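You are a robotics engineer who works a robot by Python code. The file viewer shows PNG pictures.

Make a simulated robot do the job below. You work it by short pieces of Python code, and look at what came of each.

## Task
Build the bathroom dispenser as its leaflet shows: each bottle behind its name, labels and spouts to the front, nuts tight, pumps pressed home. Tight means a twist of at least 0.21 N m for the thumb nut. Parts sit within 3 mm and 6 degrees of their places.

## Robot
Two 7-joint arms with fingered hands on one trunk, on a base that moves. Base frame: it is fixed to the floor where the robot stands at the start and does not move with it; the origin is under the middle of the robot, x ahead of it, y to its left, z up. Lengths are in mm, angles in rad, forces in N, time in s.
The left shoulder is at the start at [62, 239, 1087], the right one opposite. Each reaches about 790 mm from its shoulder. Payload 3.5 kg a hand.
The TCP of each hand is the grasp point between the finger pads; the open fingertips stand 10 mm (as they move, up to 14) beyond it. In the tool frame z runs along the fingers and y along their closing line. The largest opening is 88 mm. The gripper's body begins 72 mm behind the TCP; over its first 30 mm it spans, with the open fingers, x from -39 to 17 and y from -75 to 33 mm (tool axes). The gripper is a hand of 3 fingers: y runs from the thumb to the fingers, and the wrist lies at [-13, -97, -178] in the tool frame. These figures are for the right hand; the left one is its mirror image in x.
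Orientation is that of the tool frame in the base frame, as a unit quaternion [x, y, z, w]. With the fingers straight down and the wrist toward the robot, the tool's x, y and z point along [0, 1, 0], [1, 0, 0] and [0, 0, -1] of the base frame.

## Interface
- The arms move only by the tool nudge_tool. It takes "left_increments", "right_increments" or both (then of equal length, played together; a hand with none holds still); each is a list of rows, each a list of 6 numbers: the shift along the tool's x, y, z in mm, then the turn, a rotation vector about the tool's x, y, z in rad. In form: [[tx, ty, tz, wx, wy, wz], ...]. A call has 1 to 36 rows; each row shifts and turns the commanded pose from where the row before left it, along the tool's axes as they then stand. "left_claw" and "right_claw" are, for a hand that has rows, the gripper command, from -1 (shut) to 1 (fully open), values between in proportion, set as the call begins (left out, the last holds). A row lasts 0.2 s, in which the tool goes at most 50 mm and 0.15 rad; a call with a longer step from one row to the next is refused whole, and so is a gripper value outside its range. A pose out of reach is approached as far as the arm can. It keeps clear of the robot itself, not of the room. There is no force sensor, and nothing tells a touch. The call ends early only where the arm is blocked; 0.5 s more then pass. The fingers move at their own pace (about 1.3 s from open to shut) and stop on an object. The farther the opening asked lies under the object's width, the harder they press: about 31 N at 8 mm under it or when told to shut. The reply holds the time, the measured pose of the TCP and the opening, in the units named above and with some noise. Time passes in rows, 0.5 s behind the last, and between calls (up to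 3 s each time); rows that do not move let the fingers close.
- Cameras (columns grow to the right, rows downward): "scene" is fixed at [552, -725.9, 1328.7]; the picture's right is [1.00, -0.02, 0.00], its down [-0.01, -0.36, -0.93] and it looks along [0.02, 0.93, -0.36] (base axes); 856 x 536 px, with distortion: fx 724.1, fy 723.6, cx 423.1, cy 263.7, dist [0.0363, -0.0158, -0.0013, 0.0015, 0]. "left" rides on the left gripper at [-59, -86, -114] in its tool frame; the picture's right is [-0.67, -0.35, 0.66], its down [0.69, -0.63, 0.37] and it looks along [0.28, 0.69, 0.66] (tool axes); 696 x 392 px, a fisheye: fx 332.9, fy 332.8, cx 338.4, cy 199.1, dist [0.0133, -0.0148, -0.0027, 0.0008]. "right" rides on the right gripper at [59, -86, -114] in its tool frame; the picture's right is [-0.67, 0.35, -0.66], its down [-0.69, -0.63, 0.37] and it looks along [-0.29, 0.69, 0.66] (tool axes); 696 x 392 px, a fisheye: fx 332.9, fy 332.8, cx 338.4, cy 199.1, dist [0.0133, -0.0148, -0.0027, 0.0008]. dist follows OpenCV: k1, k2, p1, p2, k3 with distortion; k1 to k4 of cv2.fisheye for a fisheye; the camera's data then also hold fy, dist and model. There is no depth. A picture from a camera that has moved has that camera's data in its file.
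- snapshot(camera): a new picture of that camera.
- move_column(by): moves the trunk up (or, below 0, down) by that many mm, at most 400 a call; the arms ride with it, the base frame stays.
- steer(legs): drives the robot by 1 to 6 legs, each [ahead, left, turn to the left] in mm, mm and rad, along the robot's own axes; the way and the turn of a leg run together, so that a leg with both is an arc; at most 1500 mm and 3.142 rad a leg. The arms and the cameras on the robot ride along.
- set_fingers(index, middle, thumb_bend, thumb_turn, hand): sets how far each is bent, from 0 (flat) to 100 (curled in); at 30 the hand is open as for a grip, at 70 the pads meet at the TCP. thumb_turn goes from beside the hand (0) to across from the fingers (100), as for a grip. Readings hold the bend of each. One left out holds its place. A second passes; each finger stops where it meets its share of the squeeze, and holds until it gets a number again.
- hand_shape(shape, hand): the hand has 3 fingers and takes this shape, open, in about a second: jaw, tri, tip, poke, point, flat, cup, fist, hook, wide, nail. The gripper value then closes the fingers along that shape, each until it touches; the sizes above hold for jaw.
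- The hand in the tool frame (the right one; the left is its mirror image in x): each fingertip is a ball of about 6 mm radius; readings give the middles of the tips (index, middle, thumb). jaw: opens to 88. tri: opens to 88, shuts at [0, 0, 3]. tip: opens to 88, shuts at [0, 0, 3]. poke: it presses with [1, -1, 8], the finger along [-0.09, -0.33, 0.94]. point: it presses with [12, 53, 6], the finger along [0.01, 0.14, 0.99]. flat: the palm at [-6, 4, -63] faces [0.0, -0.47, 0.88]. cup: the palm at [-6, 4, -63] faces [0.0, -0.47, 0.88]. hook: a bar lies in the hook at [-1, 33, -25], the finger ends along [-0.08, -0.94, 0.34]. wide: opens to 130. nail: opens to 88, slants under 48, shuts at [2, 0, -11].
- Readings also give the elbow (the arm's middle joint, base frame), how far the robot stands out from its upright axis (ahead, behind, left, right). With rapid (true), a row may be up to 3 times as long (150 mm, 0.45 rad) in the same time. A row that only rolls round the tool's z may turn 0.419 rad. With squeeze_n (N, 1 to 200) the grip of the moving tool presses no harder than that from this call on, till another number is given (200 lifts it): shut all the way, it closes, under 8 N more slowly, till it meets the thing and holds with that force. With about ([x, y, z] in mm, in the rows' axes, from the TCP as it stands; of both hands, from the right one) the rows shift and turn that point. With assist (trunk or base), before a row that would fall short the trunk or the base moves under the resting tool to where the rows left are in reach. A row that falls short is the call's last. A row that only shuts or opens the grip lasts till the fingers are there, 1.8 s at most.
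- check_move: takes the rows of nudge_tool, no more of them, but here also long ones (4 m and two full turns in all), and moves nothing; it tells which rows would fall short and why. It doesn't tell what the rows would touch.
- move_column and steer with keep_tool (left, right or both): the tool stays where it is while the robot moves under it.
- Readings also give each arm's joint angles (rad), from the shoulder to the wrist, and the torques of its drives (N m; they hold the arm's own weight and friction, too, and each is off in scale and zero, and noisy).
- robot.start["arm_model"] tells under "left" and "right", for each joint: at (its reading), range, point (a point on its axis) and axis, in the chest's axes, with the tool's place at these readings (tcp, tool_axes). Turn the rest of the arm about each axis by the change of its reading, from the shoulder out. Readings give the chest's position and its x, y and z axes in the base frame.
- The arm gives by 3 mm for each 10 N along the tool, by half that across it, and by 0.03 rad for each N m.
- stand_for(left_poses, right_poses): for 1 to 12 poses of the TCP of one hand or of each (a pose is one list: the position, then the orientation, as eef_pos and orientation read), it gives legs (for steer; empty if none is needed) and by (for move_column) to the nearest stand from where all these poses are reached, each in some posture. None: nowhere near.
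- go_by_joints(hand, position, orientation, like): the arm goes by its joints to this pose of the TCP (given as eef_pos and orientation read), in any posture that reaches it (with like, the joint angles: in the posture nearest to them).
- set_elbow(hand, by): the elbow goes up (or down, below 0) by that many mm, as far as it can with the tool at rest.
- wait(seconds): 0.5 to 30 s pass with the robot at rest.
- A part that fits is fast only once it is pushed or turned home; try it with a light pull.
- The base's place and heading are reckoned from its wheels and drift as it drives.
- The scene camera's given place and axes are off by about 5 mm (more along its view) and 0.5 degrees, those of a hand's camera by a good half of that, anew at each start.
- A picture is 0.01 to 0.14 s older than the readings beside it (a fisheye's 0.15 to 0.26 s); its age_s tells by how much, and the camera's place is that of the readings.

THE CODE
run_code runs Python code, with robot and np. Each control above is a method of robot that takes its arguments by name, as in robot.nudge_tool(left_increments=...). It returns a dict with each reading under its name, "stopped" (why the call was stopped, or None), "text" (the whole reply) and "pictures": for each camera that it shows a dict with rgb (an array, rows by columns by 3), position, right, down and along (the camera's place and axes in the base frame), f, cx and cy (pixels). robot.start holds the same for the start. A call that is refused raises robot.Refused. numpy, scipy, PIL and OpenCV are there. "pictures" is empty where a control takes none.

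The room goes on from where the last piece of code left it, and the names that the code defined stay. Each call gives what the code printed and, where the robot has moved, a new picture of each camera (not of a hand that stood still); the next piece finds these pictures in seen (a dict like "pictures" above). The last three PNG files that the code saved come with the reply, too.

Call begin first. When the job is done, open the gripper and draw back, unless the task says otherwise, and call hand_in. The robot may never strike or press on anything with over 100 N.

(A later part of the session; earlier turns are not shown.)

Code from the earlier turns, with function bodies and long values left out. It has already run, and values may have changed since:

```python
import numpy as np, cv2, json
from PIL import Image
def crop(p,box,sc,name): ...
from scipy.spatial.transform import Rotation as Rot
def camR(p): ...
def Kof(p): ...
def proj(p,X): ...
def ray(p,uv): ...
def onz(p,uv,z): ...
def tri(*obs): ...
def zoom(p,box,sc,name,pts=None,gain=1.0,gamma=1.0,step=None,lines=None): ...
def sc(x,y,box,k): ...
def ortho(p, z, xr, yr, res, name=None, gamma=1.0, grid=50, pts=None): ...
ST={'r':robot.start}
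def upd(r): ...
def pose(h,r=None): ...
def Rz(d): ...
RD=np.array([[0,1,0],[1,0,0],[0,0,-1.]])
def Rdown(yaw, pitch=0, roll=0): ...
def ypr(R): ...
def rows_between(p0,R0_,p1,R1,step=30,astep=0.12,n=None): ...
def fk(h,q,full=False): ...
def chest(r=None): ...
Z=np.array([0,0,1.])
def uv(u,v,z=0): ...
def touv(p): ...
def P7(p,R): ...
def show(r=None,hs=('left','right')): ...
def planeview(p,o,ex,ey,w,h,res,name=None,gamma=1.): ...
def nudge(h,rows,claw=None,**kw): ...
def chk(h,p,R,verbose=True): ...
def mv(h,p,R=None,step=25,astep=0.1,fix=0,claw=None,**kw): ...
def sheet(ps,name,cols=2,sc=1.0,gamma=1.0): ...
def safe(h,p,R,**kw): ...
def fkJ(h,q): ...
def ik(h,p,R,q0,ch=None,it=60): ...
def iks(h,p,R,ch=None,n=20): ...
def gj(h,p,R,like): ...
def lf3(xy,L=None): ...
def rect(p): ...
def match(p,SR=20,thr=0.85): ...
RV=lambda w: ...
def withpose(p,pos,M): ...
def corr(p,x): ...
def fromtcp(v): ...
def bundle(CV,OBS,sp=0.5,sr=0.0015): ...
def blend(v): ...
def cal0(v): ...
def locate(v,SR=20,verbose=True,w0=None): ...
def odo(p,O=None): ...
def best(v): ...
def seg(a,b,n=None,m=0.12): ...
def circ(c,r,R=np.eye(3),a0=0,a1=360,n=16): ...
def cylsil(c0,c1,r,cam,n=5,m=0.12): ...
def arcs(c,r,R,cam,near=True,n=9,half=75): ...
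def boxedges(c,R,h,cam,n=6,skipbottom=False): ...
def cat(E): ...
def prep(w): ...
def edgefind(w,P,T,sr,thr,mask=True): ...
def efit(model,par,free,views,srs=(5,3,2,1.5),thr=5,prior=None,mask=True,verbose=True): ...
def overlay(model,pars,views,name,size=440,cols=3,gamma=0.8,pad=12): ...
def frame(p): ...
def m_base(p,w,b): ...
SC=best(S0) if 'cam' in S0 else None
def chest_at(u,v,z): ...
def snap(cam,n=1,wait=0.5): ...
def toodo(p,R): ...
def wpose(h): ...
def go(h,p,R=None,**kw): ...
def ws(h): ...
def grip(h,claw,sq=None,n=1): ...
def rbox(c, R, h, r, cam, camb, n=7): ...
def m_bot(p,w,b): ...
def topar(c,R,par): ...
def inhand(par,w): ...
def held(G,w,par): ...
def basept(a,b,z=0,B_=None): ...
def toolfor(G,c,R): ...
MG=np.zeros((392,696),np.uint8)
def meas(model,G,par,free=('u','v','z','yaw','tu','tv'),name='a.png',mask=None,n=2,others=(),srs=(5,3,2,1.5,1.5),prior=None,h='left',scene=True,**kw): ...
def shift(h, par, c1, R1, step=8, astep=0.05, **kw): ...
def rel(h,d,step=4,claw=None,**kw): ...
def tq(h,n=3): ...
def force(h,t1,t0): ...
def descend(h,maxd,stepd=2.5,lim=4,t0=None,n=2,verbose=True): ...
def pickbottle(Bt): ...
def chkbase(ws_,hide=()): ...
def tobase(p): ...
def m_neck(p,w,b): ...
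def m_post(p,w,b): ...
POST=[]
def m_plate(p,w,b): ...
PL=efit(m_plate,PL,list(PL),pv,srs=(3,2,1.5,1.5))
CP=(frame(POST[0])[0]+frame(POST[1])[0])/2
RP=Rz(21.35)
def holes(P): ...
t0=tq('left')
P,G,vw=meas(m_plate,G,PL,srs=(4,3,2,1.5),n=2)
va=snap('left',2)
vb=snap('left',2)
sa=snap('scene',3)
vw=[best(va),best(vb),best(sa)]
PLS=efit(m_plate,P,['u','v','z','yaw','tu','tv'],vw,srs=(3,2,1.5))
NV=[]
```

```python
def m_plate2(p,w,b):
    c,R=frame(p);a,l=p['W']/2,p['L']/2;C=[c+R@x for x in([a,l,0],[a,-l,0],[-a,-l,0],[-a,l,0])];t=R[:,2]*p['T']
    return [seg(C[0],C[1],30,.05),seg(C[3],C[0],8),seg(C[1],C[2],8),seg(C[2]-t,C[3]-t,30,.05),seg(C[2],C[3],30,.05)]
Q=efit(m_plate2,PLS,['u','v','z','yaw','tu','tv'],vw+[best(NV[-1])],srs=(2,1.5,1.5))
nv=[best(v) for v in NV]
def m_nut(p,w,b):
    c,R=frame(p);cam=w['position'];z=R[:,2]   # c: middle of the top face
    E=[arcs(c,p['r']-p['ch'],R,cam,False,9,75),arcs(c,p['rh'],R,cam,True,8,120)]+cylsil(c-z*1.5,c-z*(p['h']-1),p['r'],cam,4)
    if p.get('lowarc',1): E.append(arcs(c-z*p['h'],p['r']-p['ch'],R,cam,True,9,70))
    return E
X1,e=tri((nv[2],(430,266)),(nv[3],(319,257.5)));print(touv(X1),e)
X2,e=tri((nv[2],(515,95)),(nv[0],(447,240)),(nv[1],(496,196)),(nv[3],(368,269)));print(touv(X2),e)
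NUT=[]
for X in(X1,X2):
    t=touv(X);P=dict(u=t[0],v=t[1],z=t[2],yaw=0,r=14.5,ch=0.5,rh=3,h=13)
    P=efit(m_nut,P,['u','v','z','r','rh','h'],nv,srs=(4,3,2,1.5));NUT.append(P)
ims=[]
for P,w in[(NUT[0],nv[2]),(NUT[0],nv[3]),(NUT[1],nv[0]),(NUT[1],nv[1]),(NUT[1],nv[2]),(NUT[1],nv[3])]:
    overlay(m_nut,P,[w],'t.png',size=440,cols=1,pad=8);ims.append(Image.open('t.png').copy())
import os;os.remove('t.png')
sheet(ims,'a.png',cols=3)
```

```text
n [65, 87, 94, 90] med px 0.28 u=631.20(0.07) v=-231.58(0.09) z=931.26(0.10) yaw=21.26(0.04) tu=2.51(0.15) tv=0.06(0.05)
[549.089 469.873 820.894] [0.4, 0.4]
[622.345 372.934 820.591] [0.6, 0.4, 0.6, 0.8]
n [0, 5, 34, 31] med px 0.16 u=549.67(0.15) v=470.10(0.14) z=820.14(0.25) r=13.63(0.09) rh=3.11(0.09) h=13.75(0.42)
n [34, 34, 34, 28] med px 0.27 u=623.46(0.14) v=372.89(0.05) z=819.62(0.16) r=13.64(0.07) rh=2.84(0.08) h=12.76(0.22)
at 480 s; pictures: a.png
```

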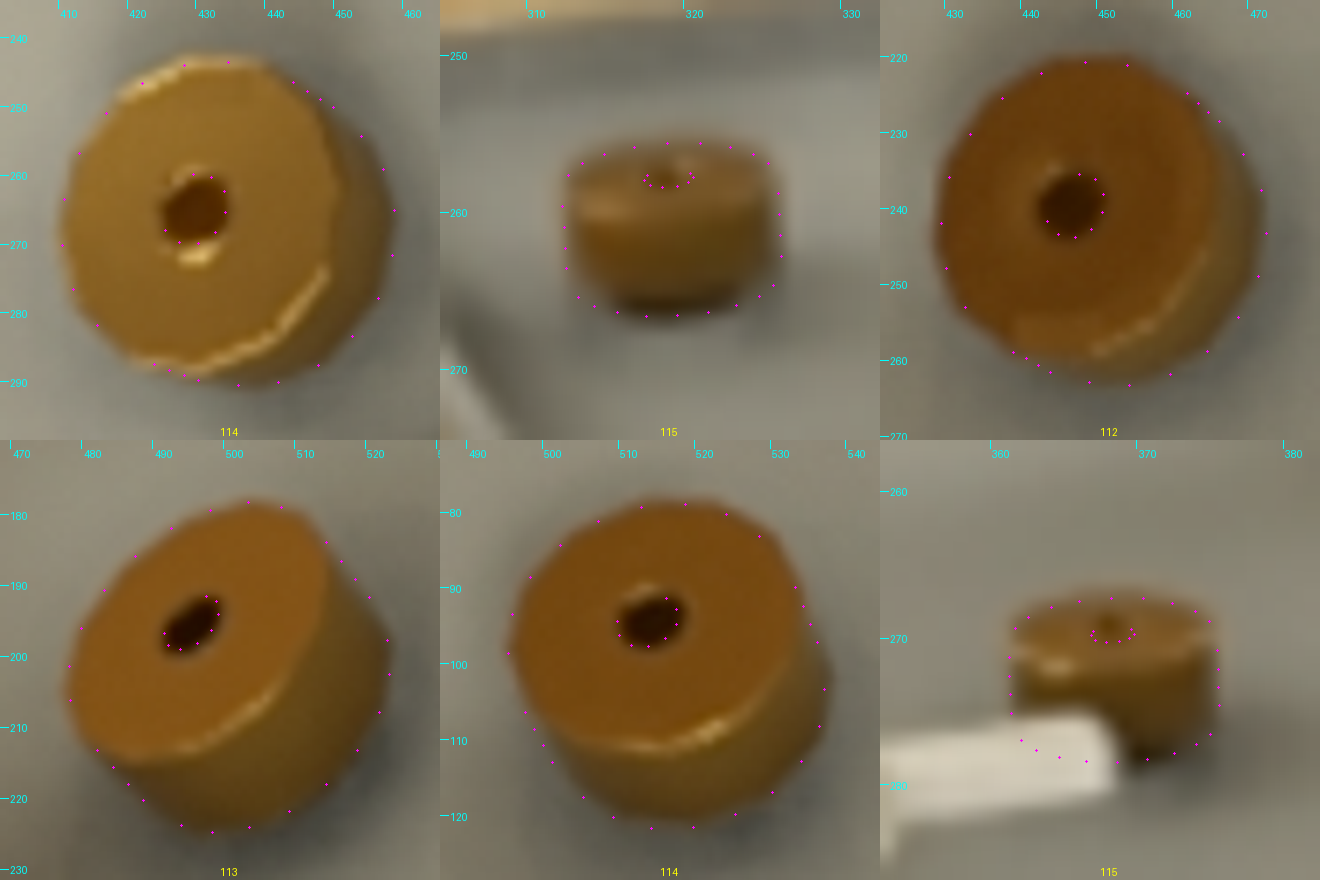

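```python
def yawrange(p,ch,q0=[1.2,0.6,-0.9,1.9,1.5,-1.8,1.0],y0=-20):
    q1,e,m,el=ik('left',p,Rdown(y0),q0,ch);out=[]
    for sg in(1,-1):
        q=q1;y=y0
        while abs(y-y0)<260:
            q2,e,m,el=ik('left',p,Rdown(y+sg*10),q,ch,it=25)
            if e>1 or m<0.1 or np.abs(q2-q).max()>0.6: break
            q=q2;y+=sg*10
        out.append((y,q.round(2),touv(el).round()))
    return out
for st in[(173,-100,1133),(173,-220,1133),(173,-320,1133),(173,-220,1230)]:
    for k in(0,1):
        print(st,k,*yawrange(frame(POST[k])[0],chest_at(*st)),sep='\n   ')
go('left',uv(560,400,1000),Rdown(20))
r=upd(robot.hand_shape(shape='tri',hand='left'));print(r['left_fingertips'],r['left_bend'],r['left_finger_gap'])
grip('left',-0.1,n=3);vt=snap('left',1);st_=snap('scene',1)
r=upd(robot.hand_shape(shape='jaw',hand='left'));print(r['left_fingertips'],r['left_bend'],r['left_finger_gap'])
grip('left',-0.1,n=3);vj=snap('left',1);sj=snap('scene',1)
c=proj(SC,wpose('left')[0])[0].astype(int);bx=(c[0]-50,c[1]-70,c[0]+50,c[1]+30)
sheet([zoom(vt,(250,150,450,350),3,None),zoom(vj,(250,150,450,350),3,None),zoom(st_,bx,6,None),zoom(sj,bx,6,None)],'a.png')
```

```text
(173, -100, 1133)
   0
   (80, array([ 2.51,  0.1 , -2.23,  1.54,  2.53, -1.42,  2.9 ]), array([ 462.,  -23., 1306.]))
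   (-140, array([ 1.51,  0.34, -0.97,  1.12,  2.75, -2.31, -0.8 ]), array([ 550.,  109., 1103.]))
(173, -100, 1133)
   1
   (30, array([ 2.02, -0.23, -1.48,  0.87,  1.73, -1.77,  2.28]), array([ 457.,  -89., 1161.]))
   (-90, array([ 1.74, -0.13, -1.01,  0.61,  2.2 , -1.46, -0.54]), array([ 455.,  -91., 1150.]))
(173, -220, 1133)
   0
   (50, array([ 1.97,  0.82, -1.74,  2.13,  1.76, -1.85,  2.87]), array([ 509.,   42., 1308.]))
   (-120, array([ 1.31,  0.74, -0.87,  1.5 ,  2.68, -2.11, -0.68]), array([ 527.,  128., 1089.]))
(173, -220, 1133)
   1
   (70, array([ 2.35, -0.07, -2.02,  1.16,  2.48, -1.7 ,  2.86]), array([ 464., -183., 1244.]))
   (-140, array([ 1.67, -0.09, -0.73,  0.5 ,  2.52, -2.44, -0.89]), array([ 498., -160., 1127.]))
(173, -320, 1133)
   0
   (60, array([ 1.79,  1.12, -1.63,  2.24,  1.75, -1.99,  2.88]), array([ 490.,   41., 1284.]))
   (-110, array([ 1.16,  1.  , -0.77,  1.59,  2.72, -2.1 , -0.72]), array([ 483.,  104., 1097.]))
(173, -320, 1133)
   1
   (80, array([ 2.49,  0.11, -2.23,  1.52,  2.53, -1.44,  2.89]), array([ 465., -241., 1303.]))
   (-140, array([ 1.52,  0.33, -0.97,  1.08,  2.76, -2.33, -0.81]), array([ 550., -115., 1104.]))
(173, -220, 1230)
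   0
   (50, array([ 1.  ,  0.57, -1.07,  1.91,  1.39, -2.43,  2.69]), array([ 500.,  104., 1179.]))
   (-160, array([ 1.34,  0.44, -1.25,  1.  ,  2.75, -2.38, -1.41]), array([ 513.,   38., 1183.]))
(173, -220, 1230)
   1
   (70, array([ 1.8 , -0.19, -1.82,  0.86,  2.06, -1.87,  2.89]), array([ 447., -183., 1227.]))
   (-110, array([ 1.38, -0.05, -0.91,  0.55,  2.22, -1.77, -0.99]), array([ 476., -124., 1168.]))
[[-7.5, 47.6, 2.7], [8.3, 51.2, 2.6], [0.0, -49.5, 0.9]] [31.0, 30.0, 33.0, 98.0] 82.5
gap 38.0 bend [52.0, 52.0, 53.0, 100.0] tips [[-7.6, 25.3, 4.0], [7.4, 25.0, 3.5], [0.0, -26.4, 1.5]]
[[-5.8, 48.7, 2.9], [9.9, 49.0, 3.7], [-0.7, -50.5, 1.6]] [31.0, 31.0, 33.0, 98.0] 87.5
gap 39.1 bend [52.0, 52.0, 52.0, 100.0] tips [[-5.2, 25.8, 3.0], [9.3, 25.9, 3.7], [0.0, -26.9, 2.7]]
at 489 s; pictures: scene, left, a.png
```

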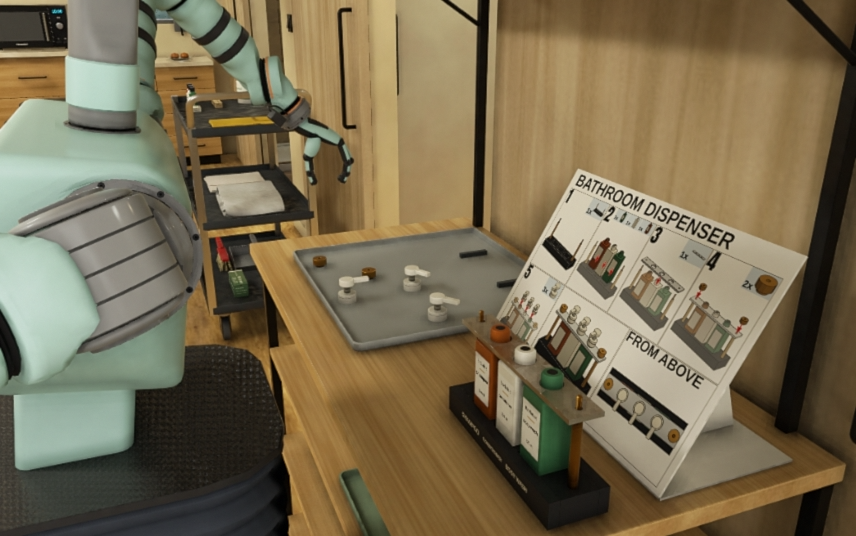

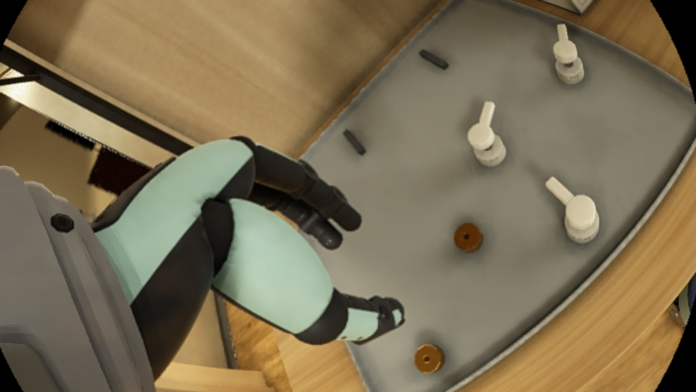

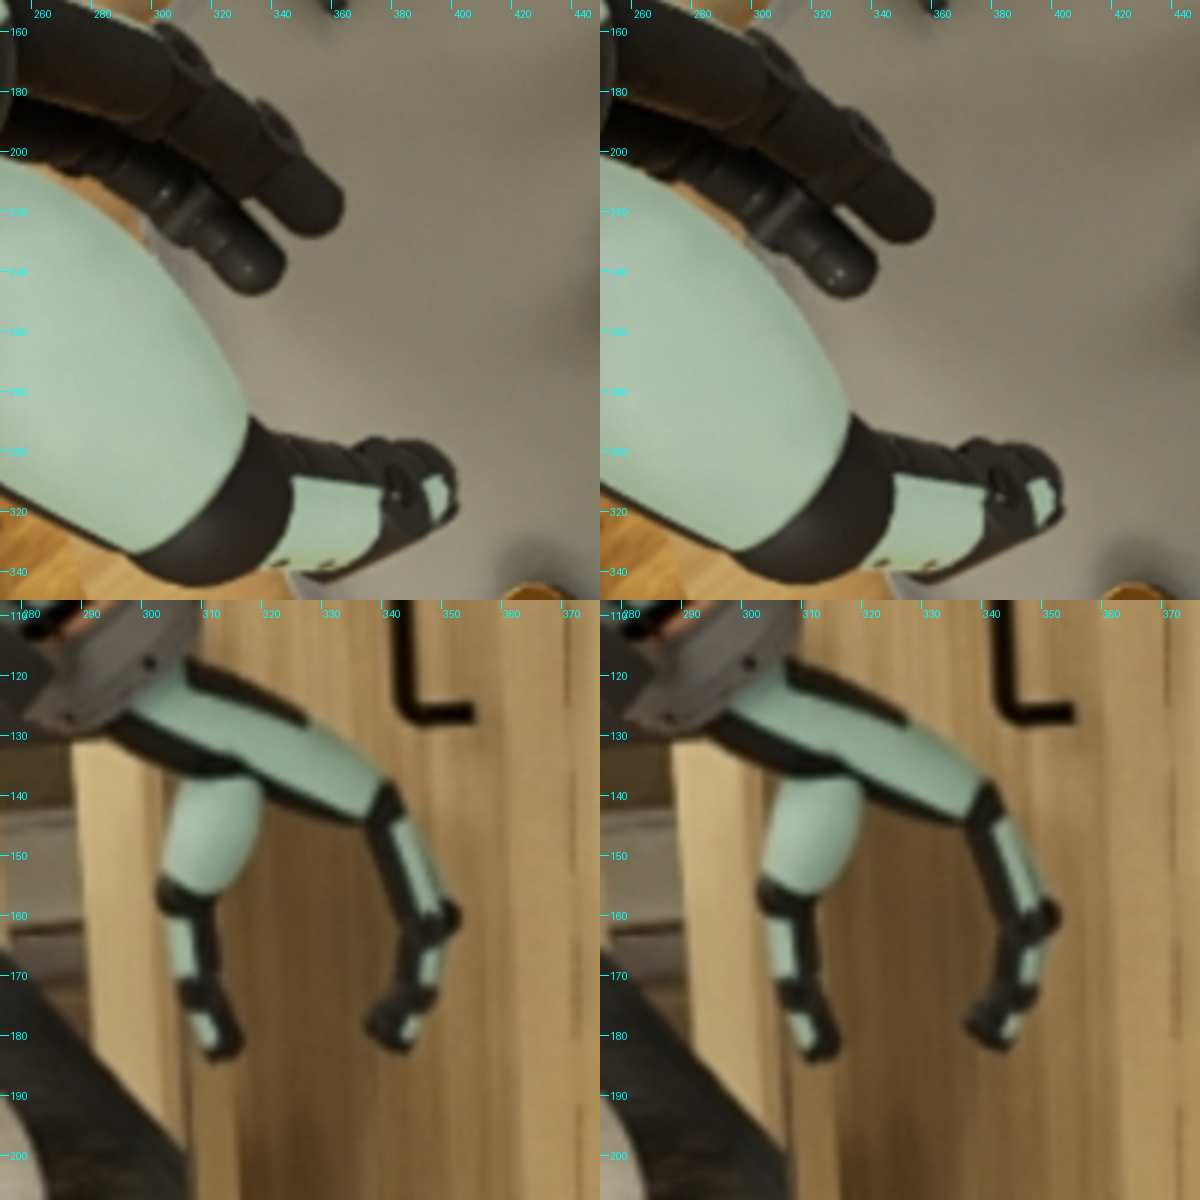

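```python
p,R=toodo(uv(600,373,1000),Rdown(20))
q,e,m,el=ik('left',p,R,[0.7,1.3,-0.4,1.8,1.6,-1.6,1.0]);print(q,e,m,touv(el),ST['r']['left_joint angles'])
gj('left',p,R,q)
r=upd(robot.hand_shape(shape='tri',hand='left'));grip('left',0.1,n=3)
N=NUT[1]
go('left',uv(N['u'],N['v'],850),Rdown(20),step=20);ws('left')
v1=snap('left',2);s1=snap('scene',2);vw=[best(v1),best(s1)]
P=efit(m_nut,N,['u','v','z'],vw,prior=dict(z=.5));overlay(m_nut,P,vw,'a.png',size=500,cols=2,pad=30)
```

```text
[-0.128  1.452  0.531  1.975  1.789 -1.452  0.741] 6.07087979554246e-14 0.5386685725482565 [ 231.165  444.793 1101.732] [0.152, 2.569, -0.752, 2.032, 0.264, 0.307, 1.866]
gap 46.7 bend [48.0, 48.0, 49.0, 100.0] tips [[-6.9, 29.7, 3.4], [8.1, 29.4, 3.8], [-0.2, -29.4, 2.9]]
left uvz [621.95 372.46 849.4 ] ypr [19.95 -0.09 -0.07] gap 47.1 q [-0.01  1.23  0.13  1.89  1.39 -1.18  0.61] elbow [ 236.  430. 1022.]
n [34, 29] med px 0.26 u=623.66(0.15) v=374.05(0.15) z=819.62(0.22)
at 497 s; pictures: scene, left, a.png
```

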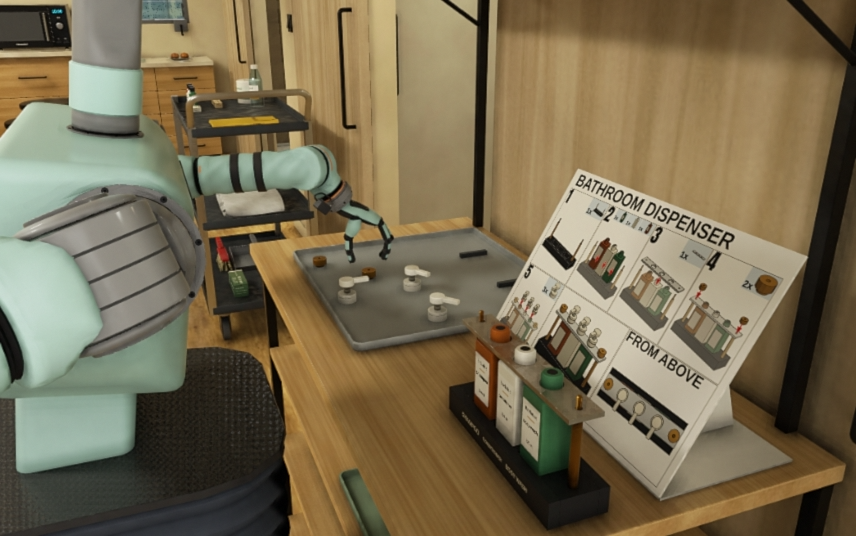

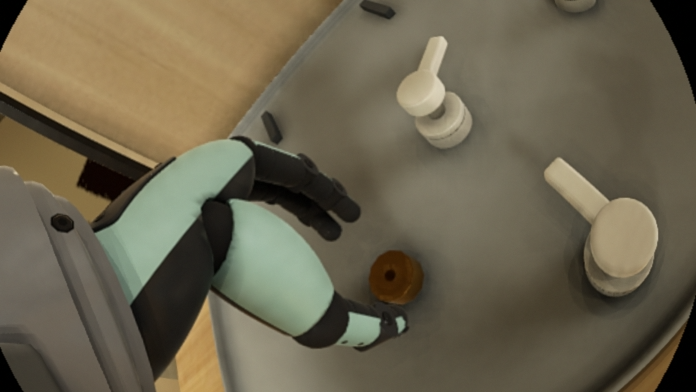

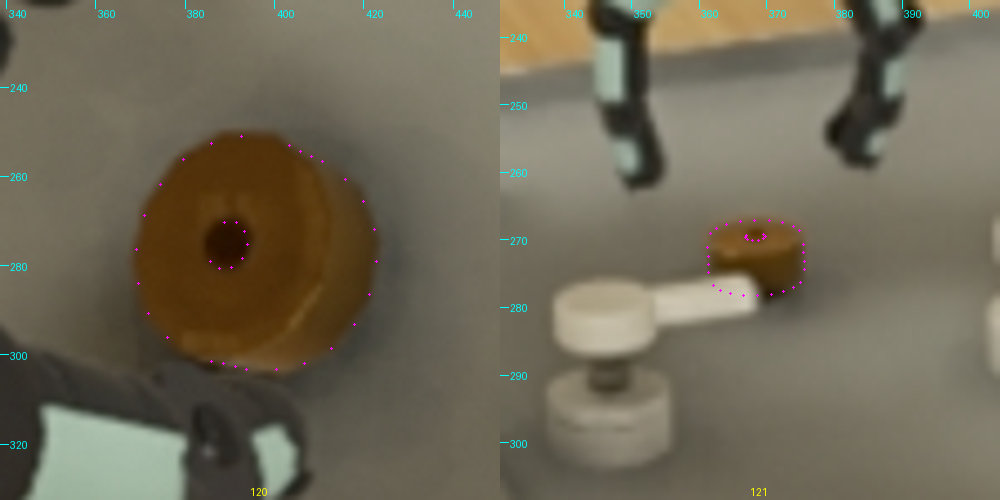

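```python
N.update(P)
go('left',uv(N['u'],N['v'],822),Rdown(20),step=8)
v1=snap('left',2);w=best(v1);w['mask']=MG;P=efit(m_nut,N,['u','v'],[w]);G=inhand(P,w);print(G[0])
t0=tq('left');nudge('left',[[G[0][0]/3,G[0][1]/3,(G[0][2]+2.8)/3,0,0,0]]*3);ws('left');print(force('left',tq('left'),t0))
grip('left',-1,15);print(force('left',tq('left'),t0),ST['r']['left_finger_gap'],ST['r']['left_fingertips'])
rel('left',[0,0,24],step=6);rel('left',[0,0,50],step=15);print(force('left',tq('left'),t0),ST['r']['left_finger_gap'],ST['r']['left_fingertips'])
v2=snap('left',2);zoom(v2,(290,190,430,330),7,'a.png')
```

```text
n [29] med px 0.48 u=623.08(0.12) v=373.73(0.07)
[-0.82   0.16   2.229]
left uvz [624.6  372.45 817.  ] ypr [19.95 -0.09 -0.07] gap 47.1 q [ 0.01  1.17  0.08  1.84  1.32 -1.13  0.56] elbow [ 242.  419. 1000.]
[0.112 0.109 0.036]
gap 20.7 bend [61.0, 62.0, 61.0, 100.0] tips [[-7.8, 16.1, 3.7], [6.6, 14.9, 3.3], [-0.8, -16.8, 1.9]]
[ 0.25   0.13  -0.661] 20.6 [[-7.8, 16.1, 3.7], [8.1, 15.2, 3.3], [-0.8, -16.8, 1.9]]
[-0.608 -0.693 -0.305] 19.7 [[-7.2, 15.8, 3.5], [8.3, 13.6, 2.6], [-0.8, -16.8, 1.9]]
at 512 s; pictures: scene, left, a.png
```

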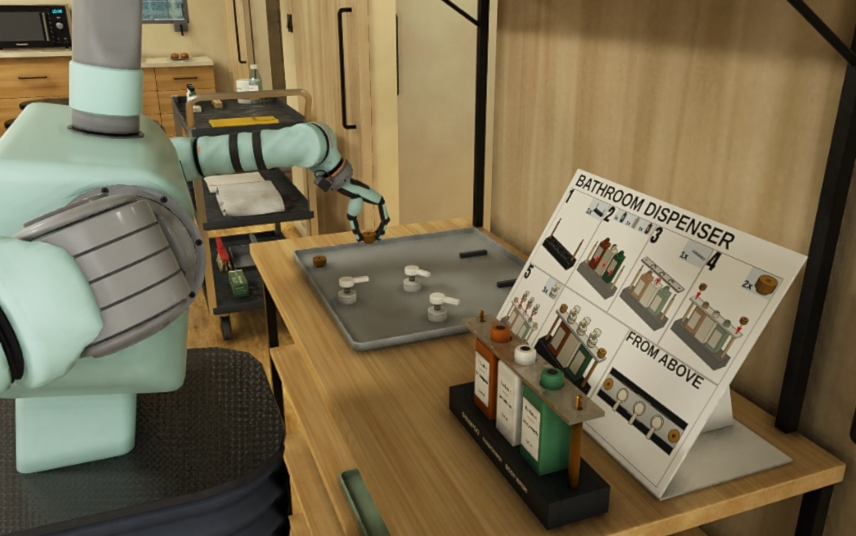

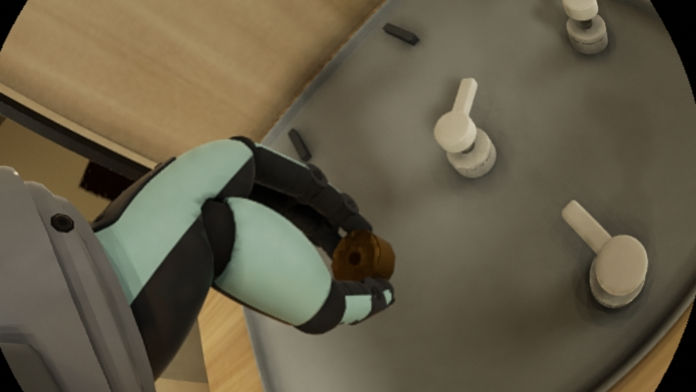

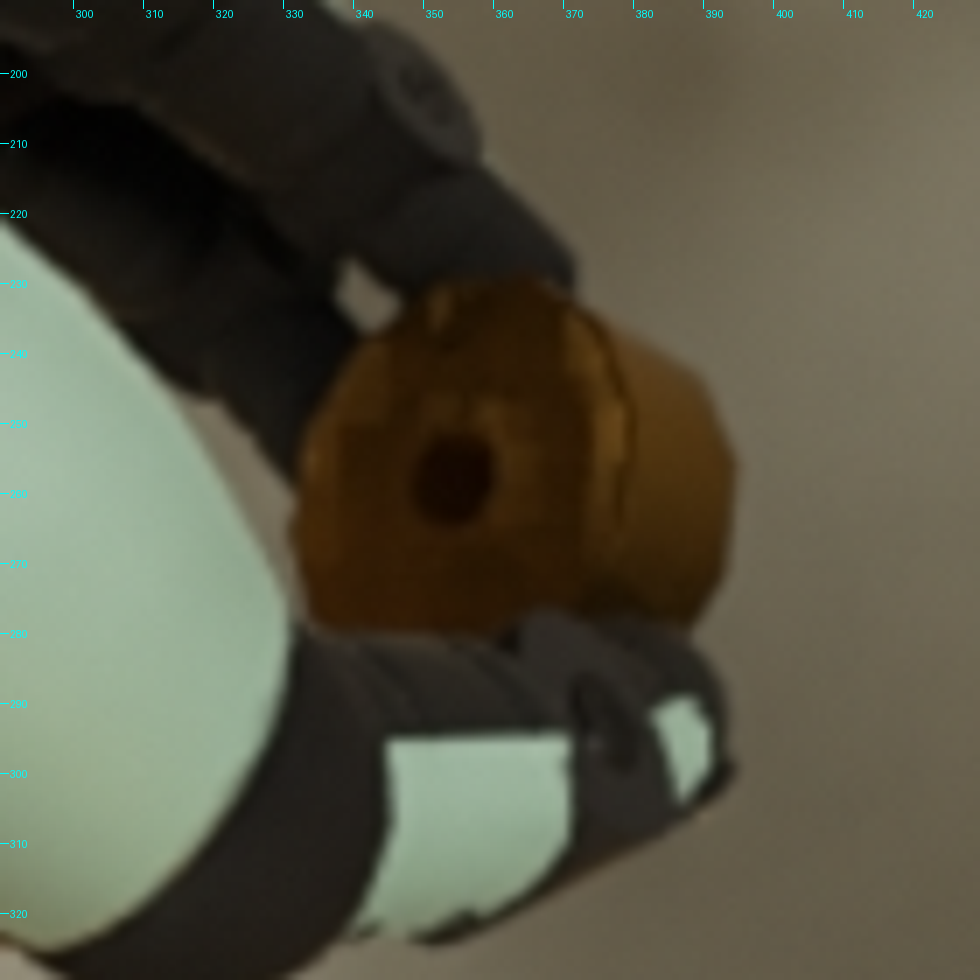

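```python
go('left',uv(620,300,990),Rdown(20),step=25)
go('left',uv(628.6,-121.2,995),Rdown(20),step=25)
go('left',uv(628.6,-121.2,967),Rdown(20),step=8);ws('left')
MN=np.zeros((392,696),np.uint8);cv2.fillPoly(MN,[np.array([(0,160),(240,130),(325,165),(345,200),(328,240),(328,277),(360,275),(392,277),(400,305),(330,340),(160,392),(0,392)])],255)
G=(np.array([0,0,-2.8]),RD.T)
P,G,vw=meas(m_nut,G,N,free=('u','v','z','tu','tv'),mask=MN,n=3,prior=dict(tu=4,tv=4),thr=3);print(G)
sheet([zoom(vw[0],(290,190,430,330),5,None,gamma=.7),zoom(vw[1],(450,270,520,340),10,None,gamma=.7)],'b.png')
```

```text
left uvz [ 628.79 -121.58  968.  ] ypr [19.95 -0.07  0.09] gap 18.7 q [ 1.56  0.53 -1.13  1.99  1.68 -2.26  2.44] elbow [ 553.  178. 1109.]
loc n [96, 0] true-read [-1.38 -0.36  0.03]
n [24, 30] med px 0.24 u=627.44(0.19) v=-123.69(0.15) z=971.73(0.22) tu=-2.11(0.94) tv=-2.87(0.87)
pred {'u': np.float64(627.54), 'v': np.float64(-121.91), 'z': np.float64(971.13), 'tu': np.float64(0.2), 'tv': np.float64(-0.07)}
(array([-1.788, -0.1  , -3.404]), array([[-0.001,  0.999, -0.049],
       [ 0.999, -0.001, -0.04 ],
       [-0.04 , -0.049, -0.998]]))
at 522 s; pictures: scene, left, a.png, b.png
```

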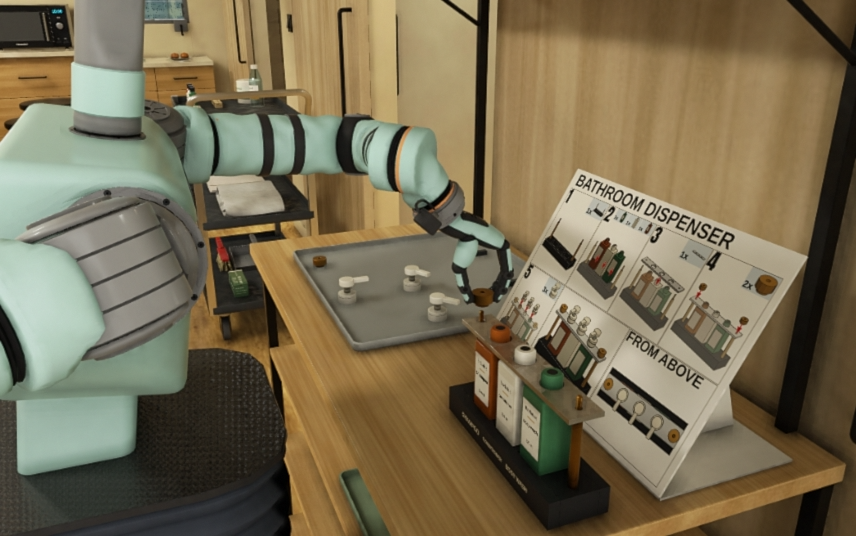

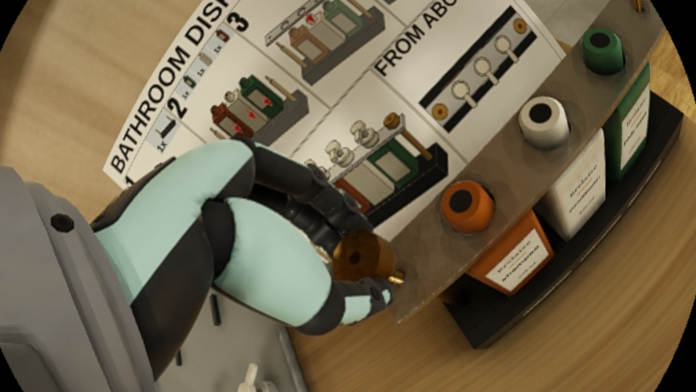

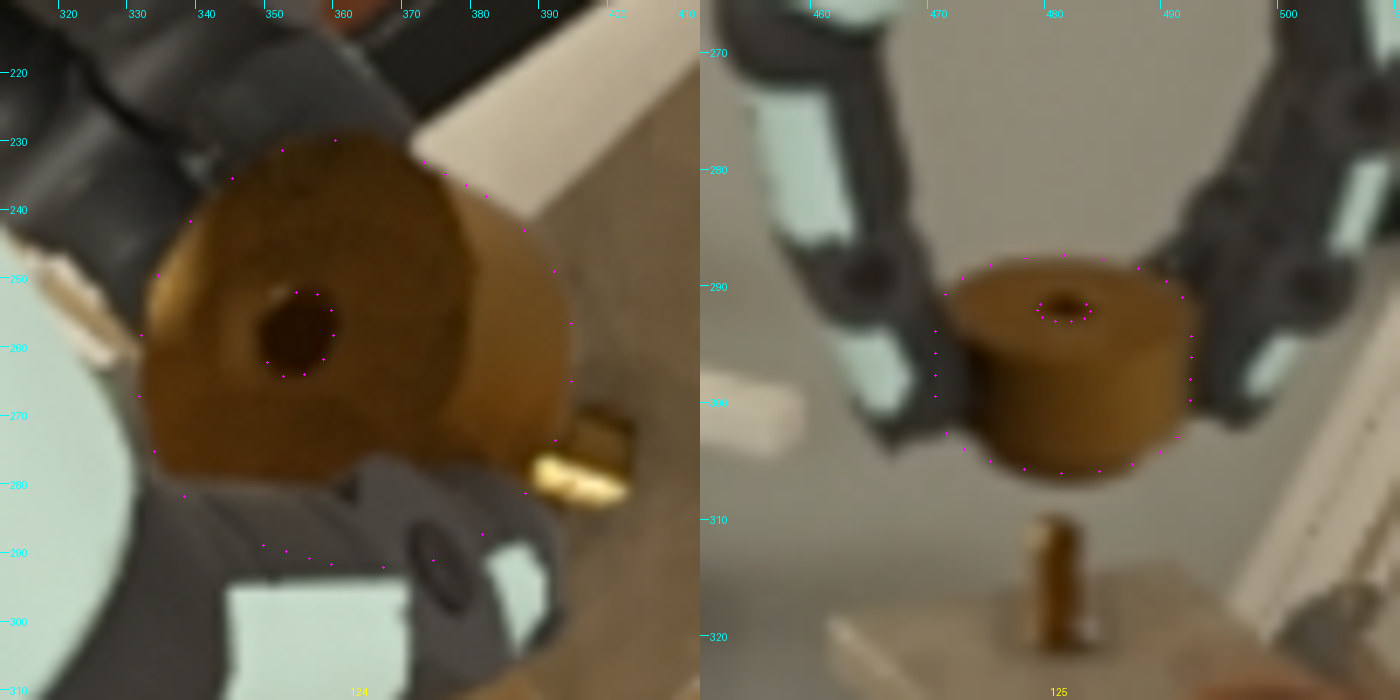

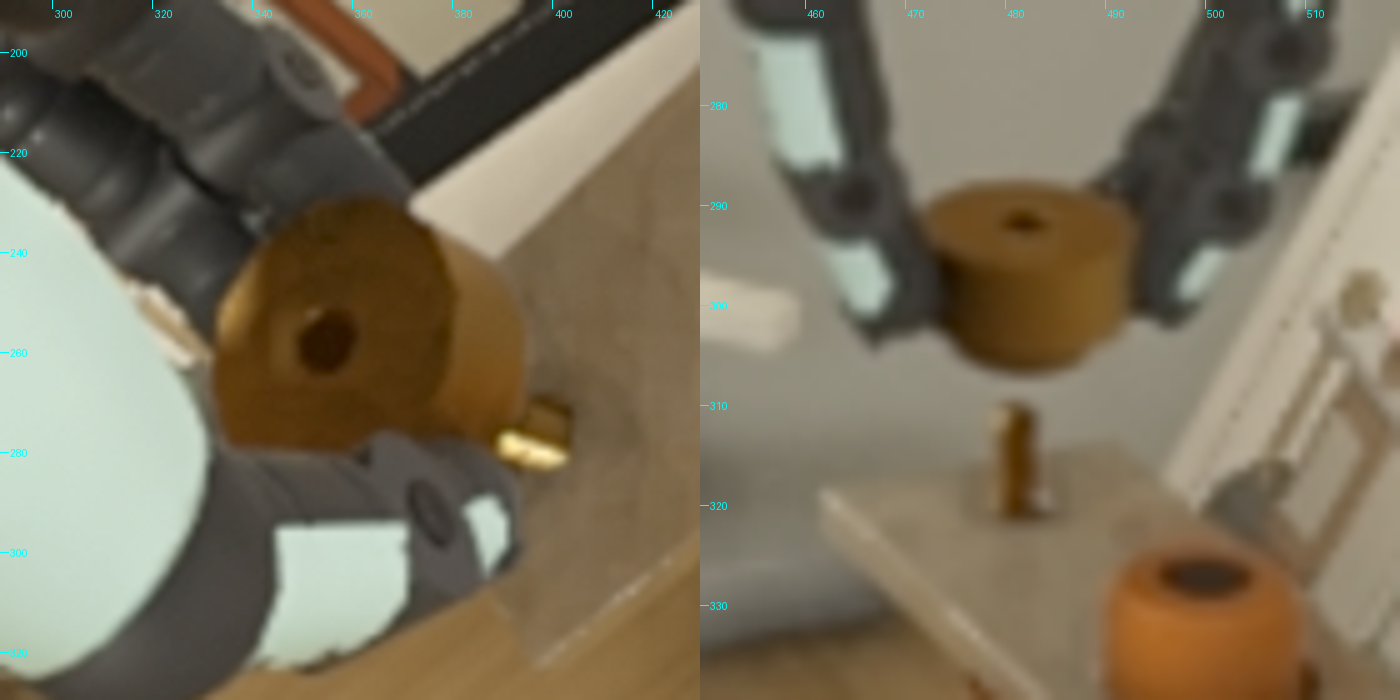

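```python
def turnrows(h,deg,about=None,dz=0,astep=10,n=None):
    # rows that turn about the world vertical through the tool point 'about', by deg (+ = anticlockwise from above), sinking dz
    p,R=wpose(h);a=np.zeros(3) if about is None else np.array(about,float);c=p+R@a
    n=n or max(1,int(np.ceil(abs(deg)/astep)));rows=[]
    for i in range(n):
        D=Rz(deg/n);R1=D@R;c1=c+Z*(-dz/n);p1=c1-R1@a
        rows.append(list(R.T@(p1-p))+list(Rot.from_matrix(R.T@R1).as_rotvec()));p,R,c=p1,R1,c1
    return rows
def turn(h,deg,about=None,dz=0,astep=8,claw=None,**kw):
    rows=turnrows(h,deg,about,dz,astep)
    t=robot.check_move(**{h+'_increments':[list(map(float,r)) for r in rows[:36]]})['text']
    if not t.startswith('every'): print('turn refused',t.split('\n')[0]);return None
    return nudge(h,rows,claw,**kw)
TV=[]
for y in(50,5,-40,-85,-125):
    r=turn('left',y-ypr(wpose('left')[1])[0])
    if r is None: break
    ws('left');v=snap('left',2);s_=snap('scene',3);w=best(v);TV.append((w,best(s_)));print(w['n'],touv(w['tcp']).round(2),ST['r']['left_fingertips'])
sheet([zoom(b,(450,270,520,340),6.5,None,gamma=.7) for a,b in TV],'a.png',cols=3);sheet([a for a,b in TV],'b.png',sc=0.9)
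```

```text
left uvz [ 627.09 -122.45  966.9 ] ypr [50.27  0.32  0.12] gap 20.1 q [ 2.    0.47 -1.52  1.83  2.04 -2.13  3.01] elbow [ 548.  122. 1219.]
90 [ 626.93 -121.59  967.91] [[-8.4, 16.2, 2.4], [7.3, 13.5, 2.8], [-1.1, -16.7, 1.6]]
left uvz [ 627.  -122.1  966.9] ypr [ 4.78  0.64 -0.19] gap 19.9 q [ 1.61  0.65 -1.21  2.05  1.51 -1.86  2.05] elbow [ 551.  207. 1133.]
87 [ 627.67 -122.31  967.52] [[-8.4, 16.2, 2.4], [7.3, 13.5, 2.8], [-1.5, -17.3, 1.9]]
left uvz [ 629.63 -122.2   968.1 ] ypr [-39.94   0.57  -0.39] gap 17.3 q [ 1.4   0.72 -0.98  1.96  1.6  -1.41  0.84] elbow [ 531.  245. 1084.]
0 [ 629.41 -122.49  967.9 ] [[-7.9, 15.3, 2.8], [7.4, 15.0, 3.8], [0.0, -17.0, 1.3]]
left uvz [ 628.24 -123.08  968.6 ] ypr [-85.18   0.54  -0.71] gap 18.8 q [ 1.39  0.61 -0.89  1.63  2.2  -1.58 -0.16] elbow [ 537.  217. 1075.]
0 [ 628.39 -122.97  968.5 ] [[-7.9, 15.3, 2.8], [8.0, 13.3, 2.4], [-0.9, -17.5, 3.4]]
left uvz [ 628.65 -121.95  967.5 ] ypr [-125.02    0.35   -0.73] gap 17.8 q [ 1.52  0.44 -0.95  1.27  2.68 -2.09 -0.64] elbow [ 553.  157. 1093.]
0 [ 628.79 -122.16  967.45] [[-7.9, 15.3, 2.8], [8.0, 13.3, 2.4], [-0.7, -17.6, 2.8]]
at 543 s; pictures: scene, left, a.png, b.png
```

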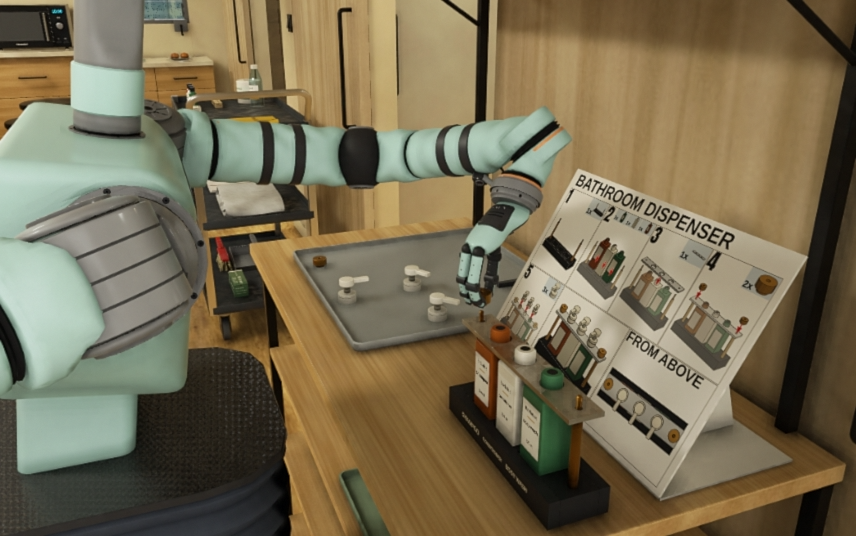

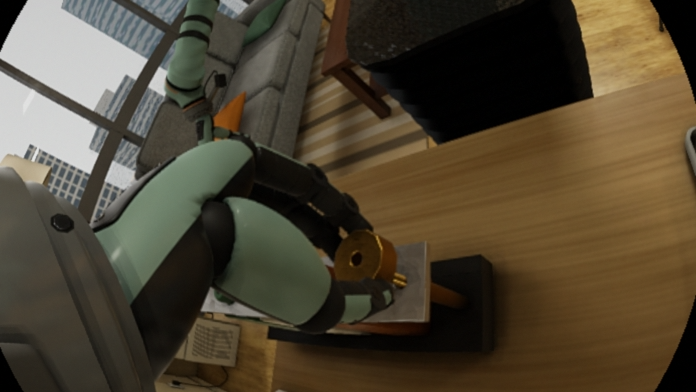

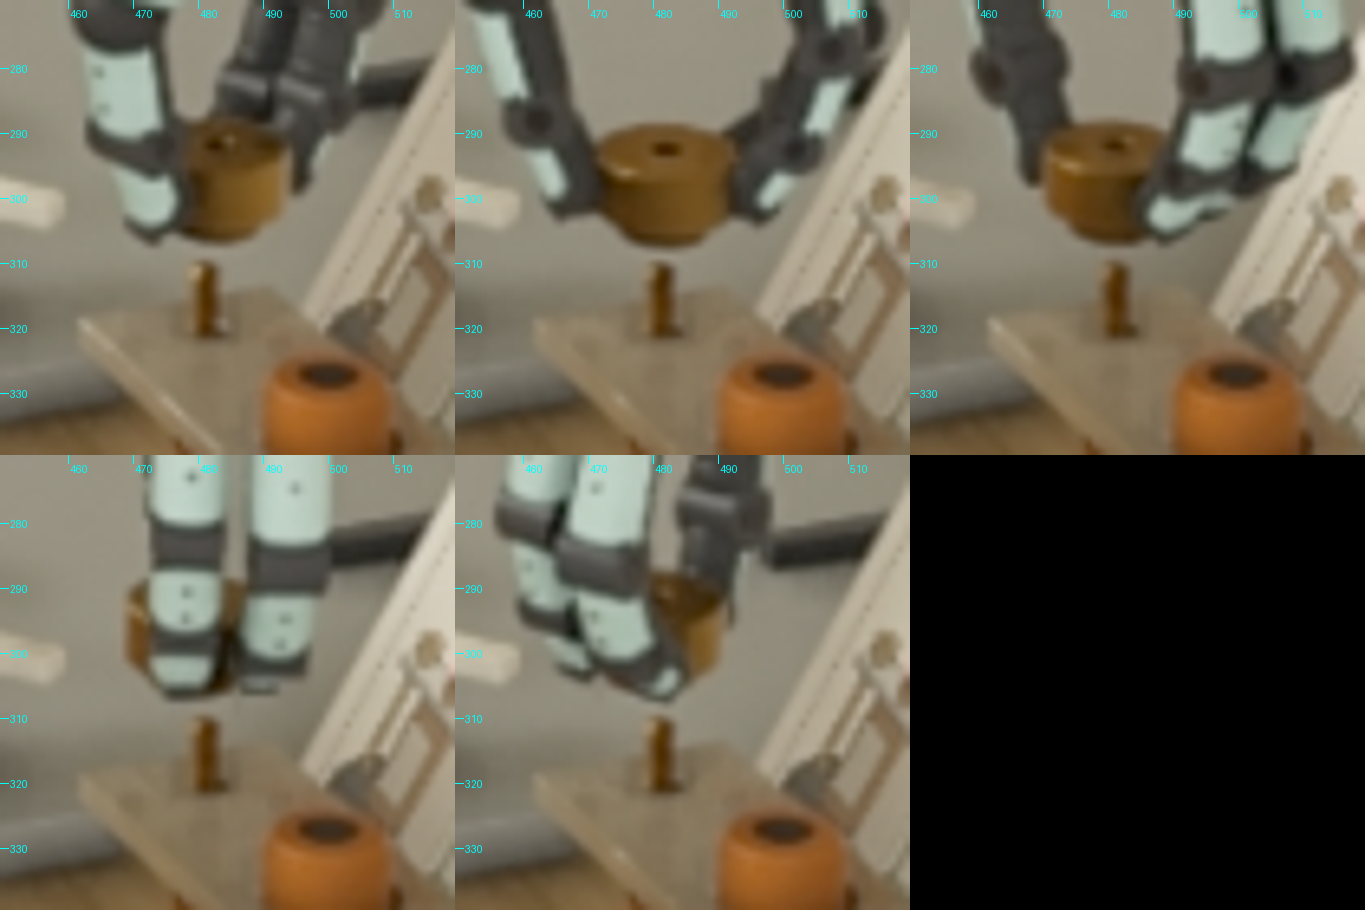

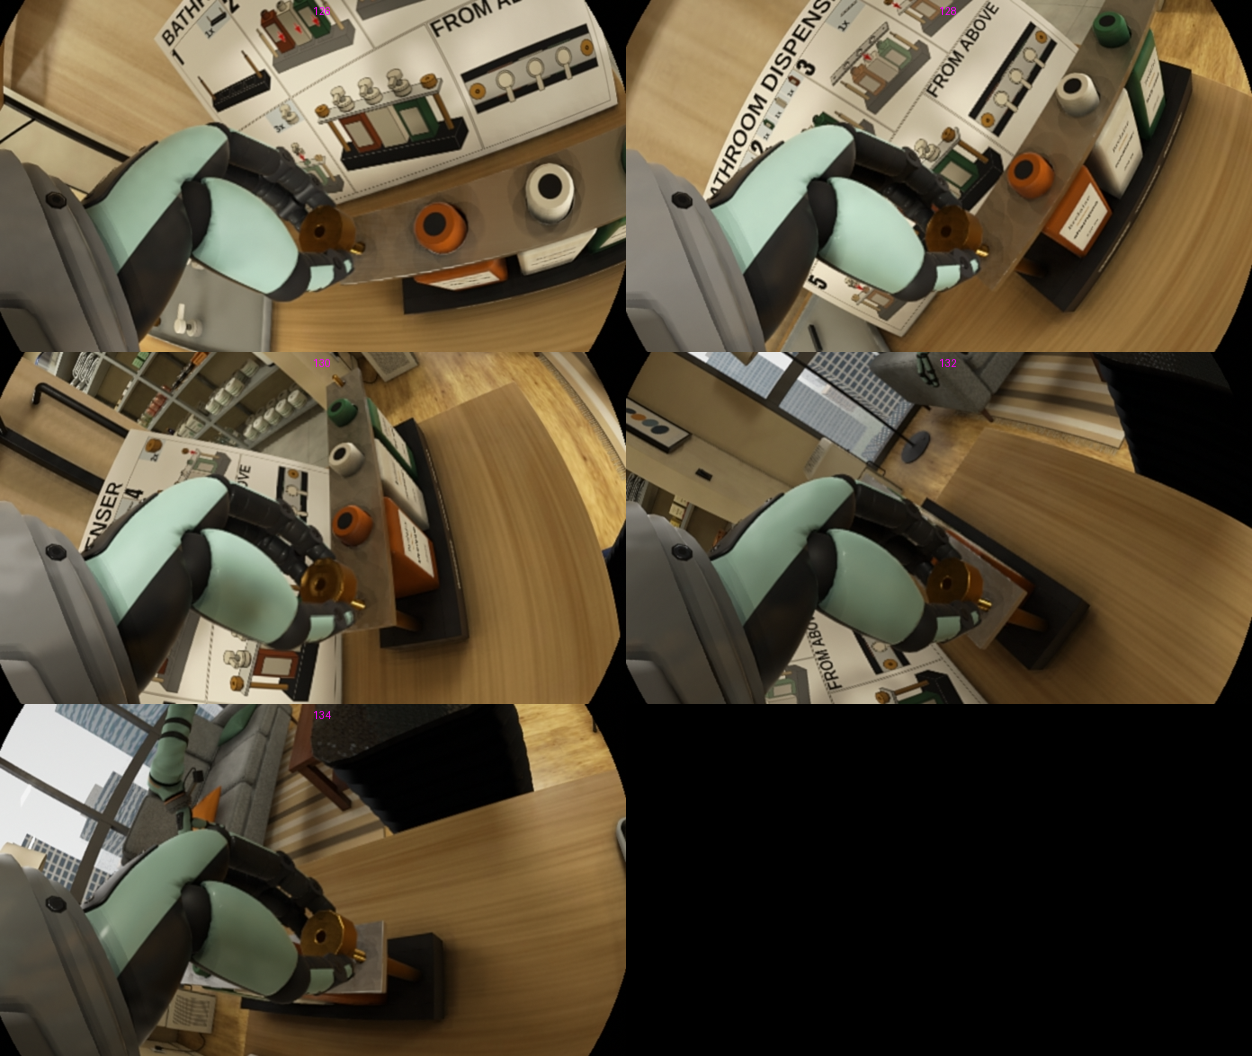

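```python
def m_nutc(c,R,p,w):
    cam=w['position'];z=R[:,2];r=p['r']
    E=[arcs(c,r-p['ch'],R,cam,False,11,75)]+cylsil(c-z*1.5,c-z*(p['h']-1),r,cam,4)
    if w['cam']=='scene': E+=[arcs(c-z*p['hb'],p['rb'],R,cam,True,7,60)]
    else: E+=[arcs(c-z*p['h'],r-p['ch'],R,cam,True,9,70),circ(c,p['rh'],R,n=10)]
    return E
def m_nut(p,w,b): return m_nutc(*frame(p),p,w)
def m_nuth(p,w,b):
    R=w['tR']@Rot.from_rotvec(np.radians([p['ax'],p['ay'],0])).as_matrix()@RD.T
    return m_nutc(w['tcp']+w['tR']@[p['x'],p['y'],p['zz']],R,p,w)
def handmask(w,dil=1):
    # mask of hand pixels (grey-black or mint) around brass parts
    a=cv2.GaussianBlur(w['rgb'],(0,0),0.6).astype(float)+1;R_,G_,B_=a[...,0],a[...,1],a[...,2]
    m=((G_>R_*1.02)|((B_>0.72*R_)&(R_<85))).astype(np.uint8)
    return m
def farmask(w,k=3):
    return cv2.dilate(handmask(w),np.ones((k,k),np.uint8))
ALL=[]
for a,b in [tuple(vw)]+TV:
    a=dict(a);b=dict(b);b['tcp']=a['tcp'];b['tR']=a['tR'];b['mask']=farmask(b,5);a['mask']=MN;ALL+=[a,b]
NH=dict(x=-1.8,y=0,zz=-3.4,ax=0,ay=0,r=13.7,ch=0.4,rh=2.9,h=12.5,hb=16,rb=9.5)
use=[ALL[i] for i in(0,1,2,3,4,5,7,9,11)]
NH=efit(m_nuth,NH,['x','y','zz','ax','ay','r','rh','h','hb','rb'],use,srs=(3,2,1.5,1.5),thr=3,prior=dict(hb=.5,h=1,r=.3,rb=2))
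overlay(m_nuth,NH,use,'a.png',size=460,pad=6)
```

```text
n [29, 16, 25, 9, 29, 14, 11, 5, 3] med px 0.24 x=-1.99(0.11) y=0.20(0.17) zz=-3.45(0.21) ax=-0.05(0.79) ay=1.60(0.51) r=13.73(0.09) rh=3.11(0.05) h=11.61(0.25) hb=16.17(0.40) rb=9.32(0.69)
at 543 s; pictures: a.png
```

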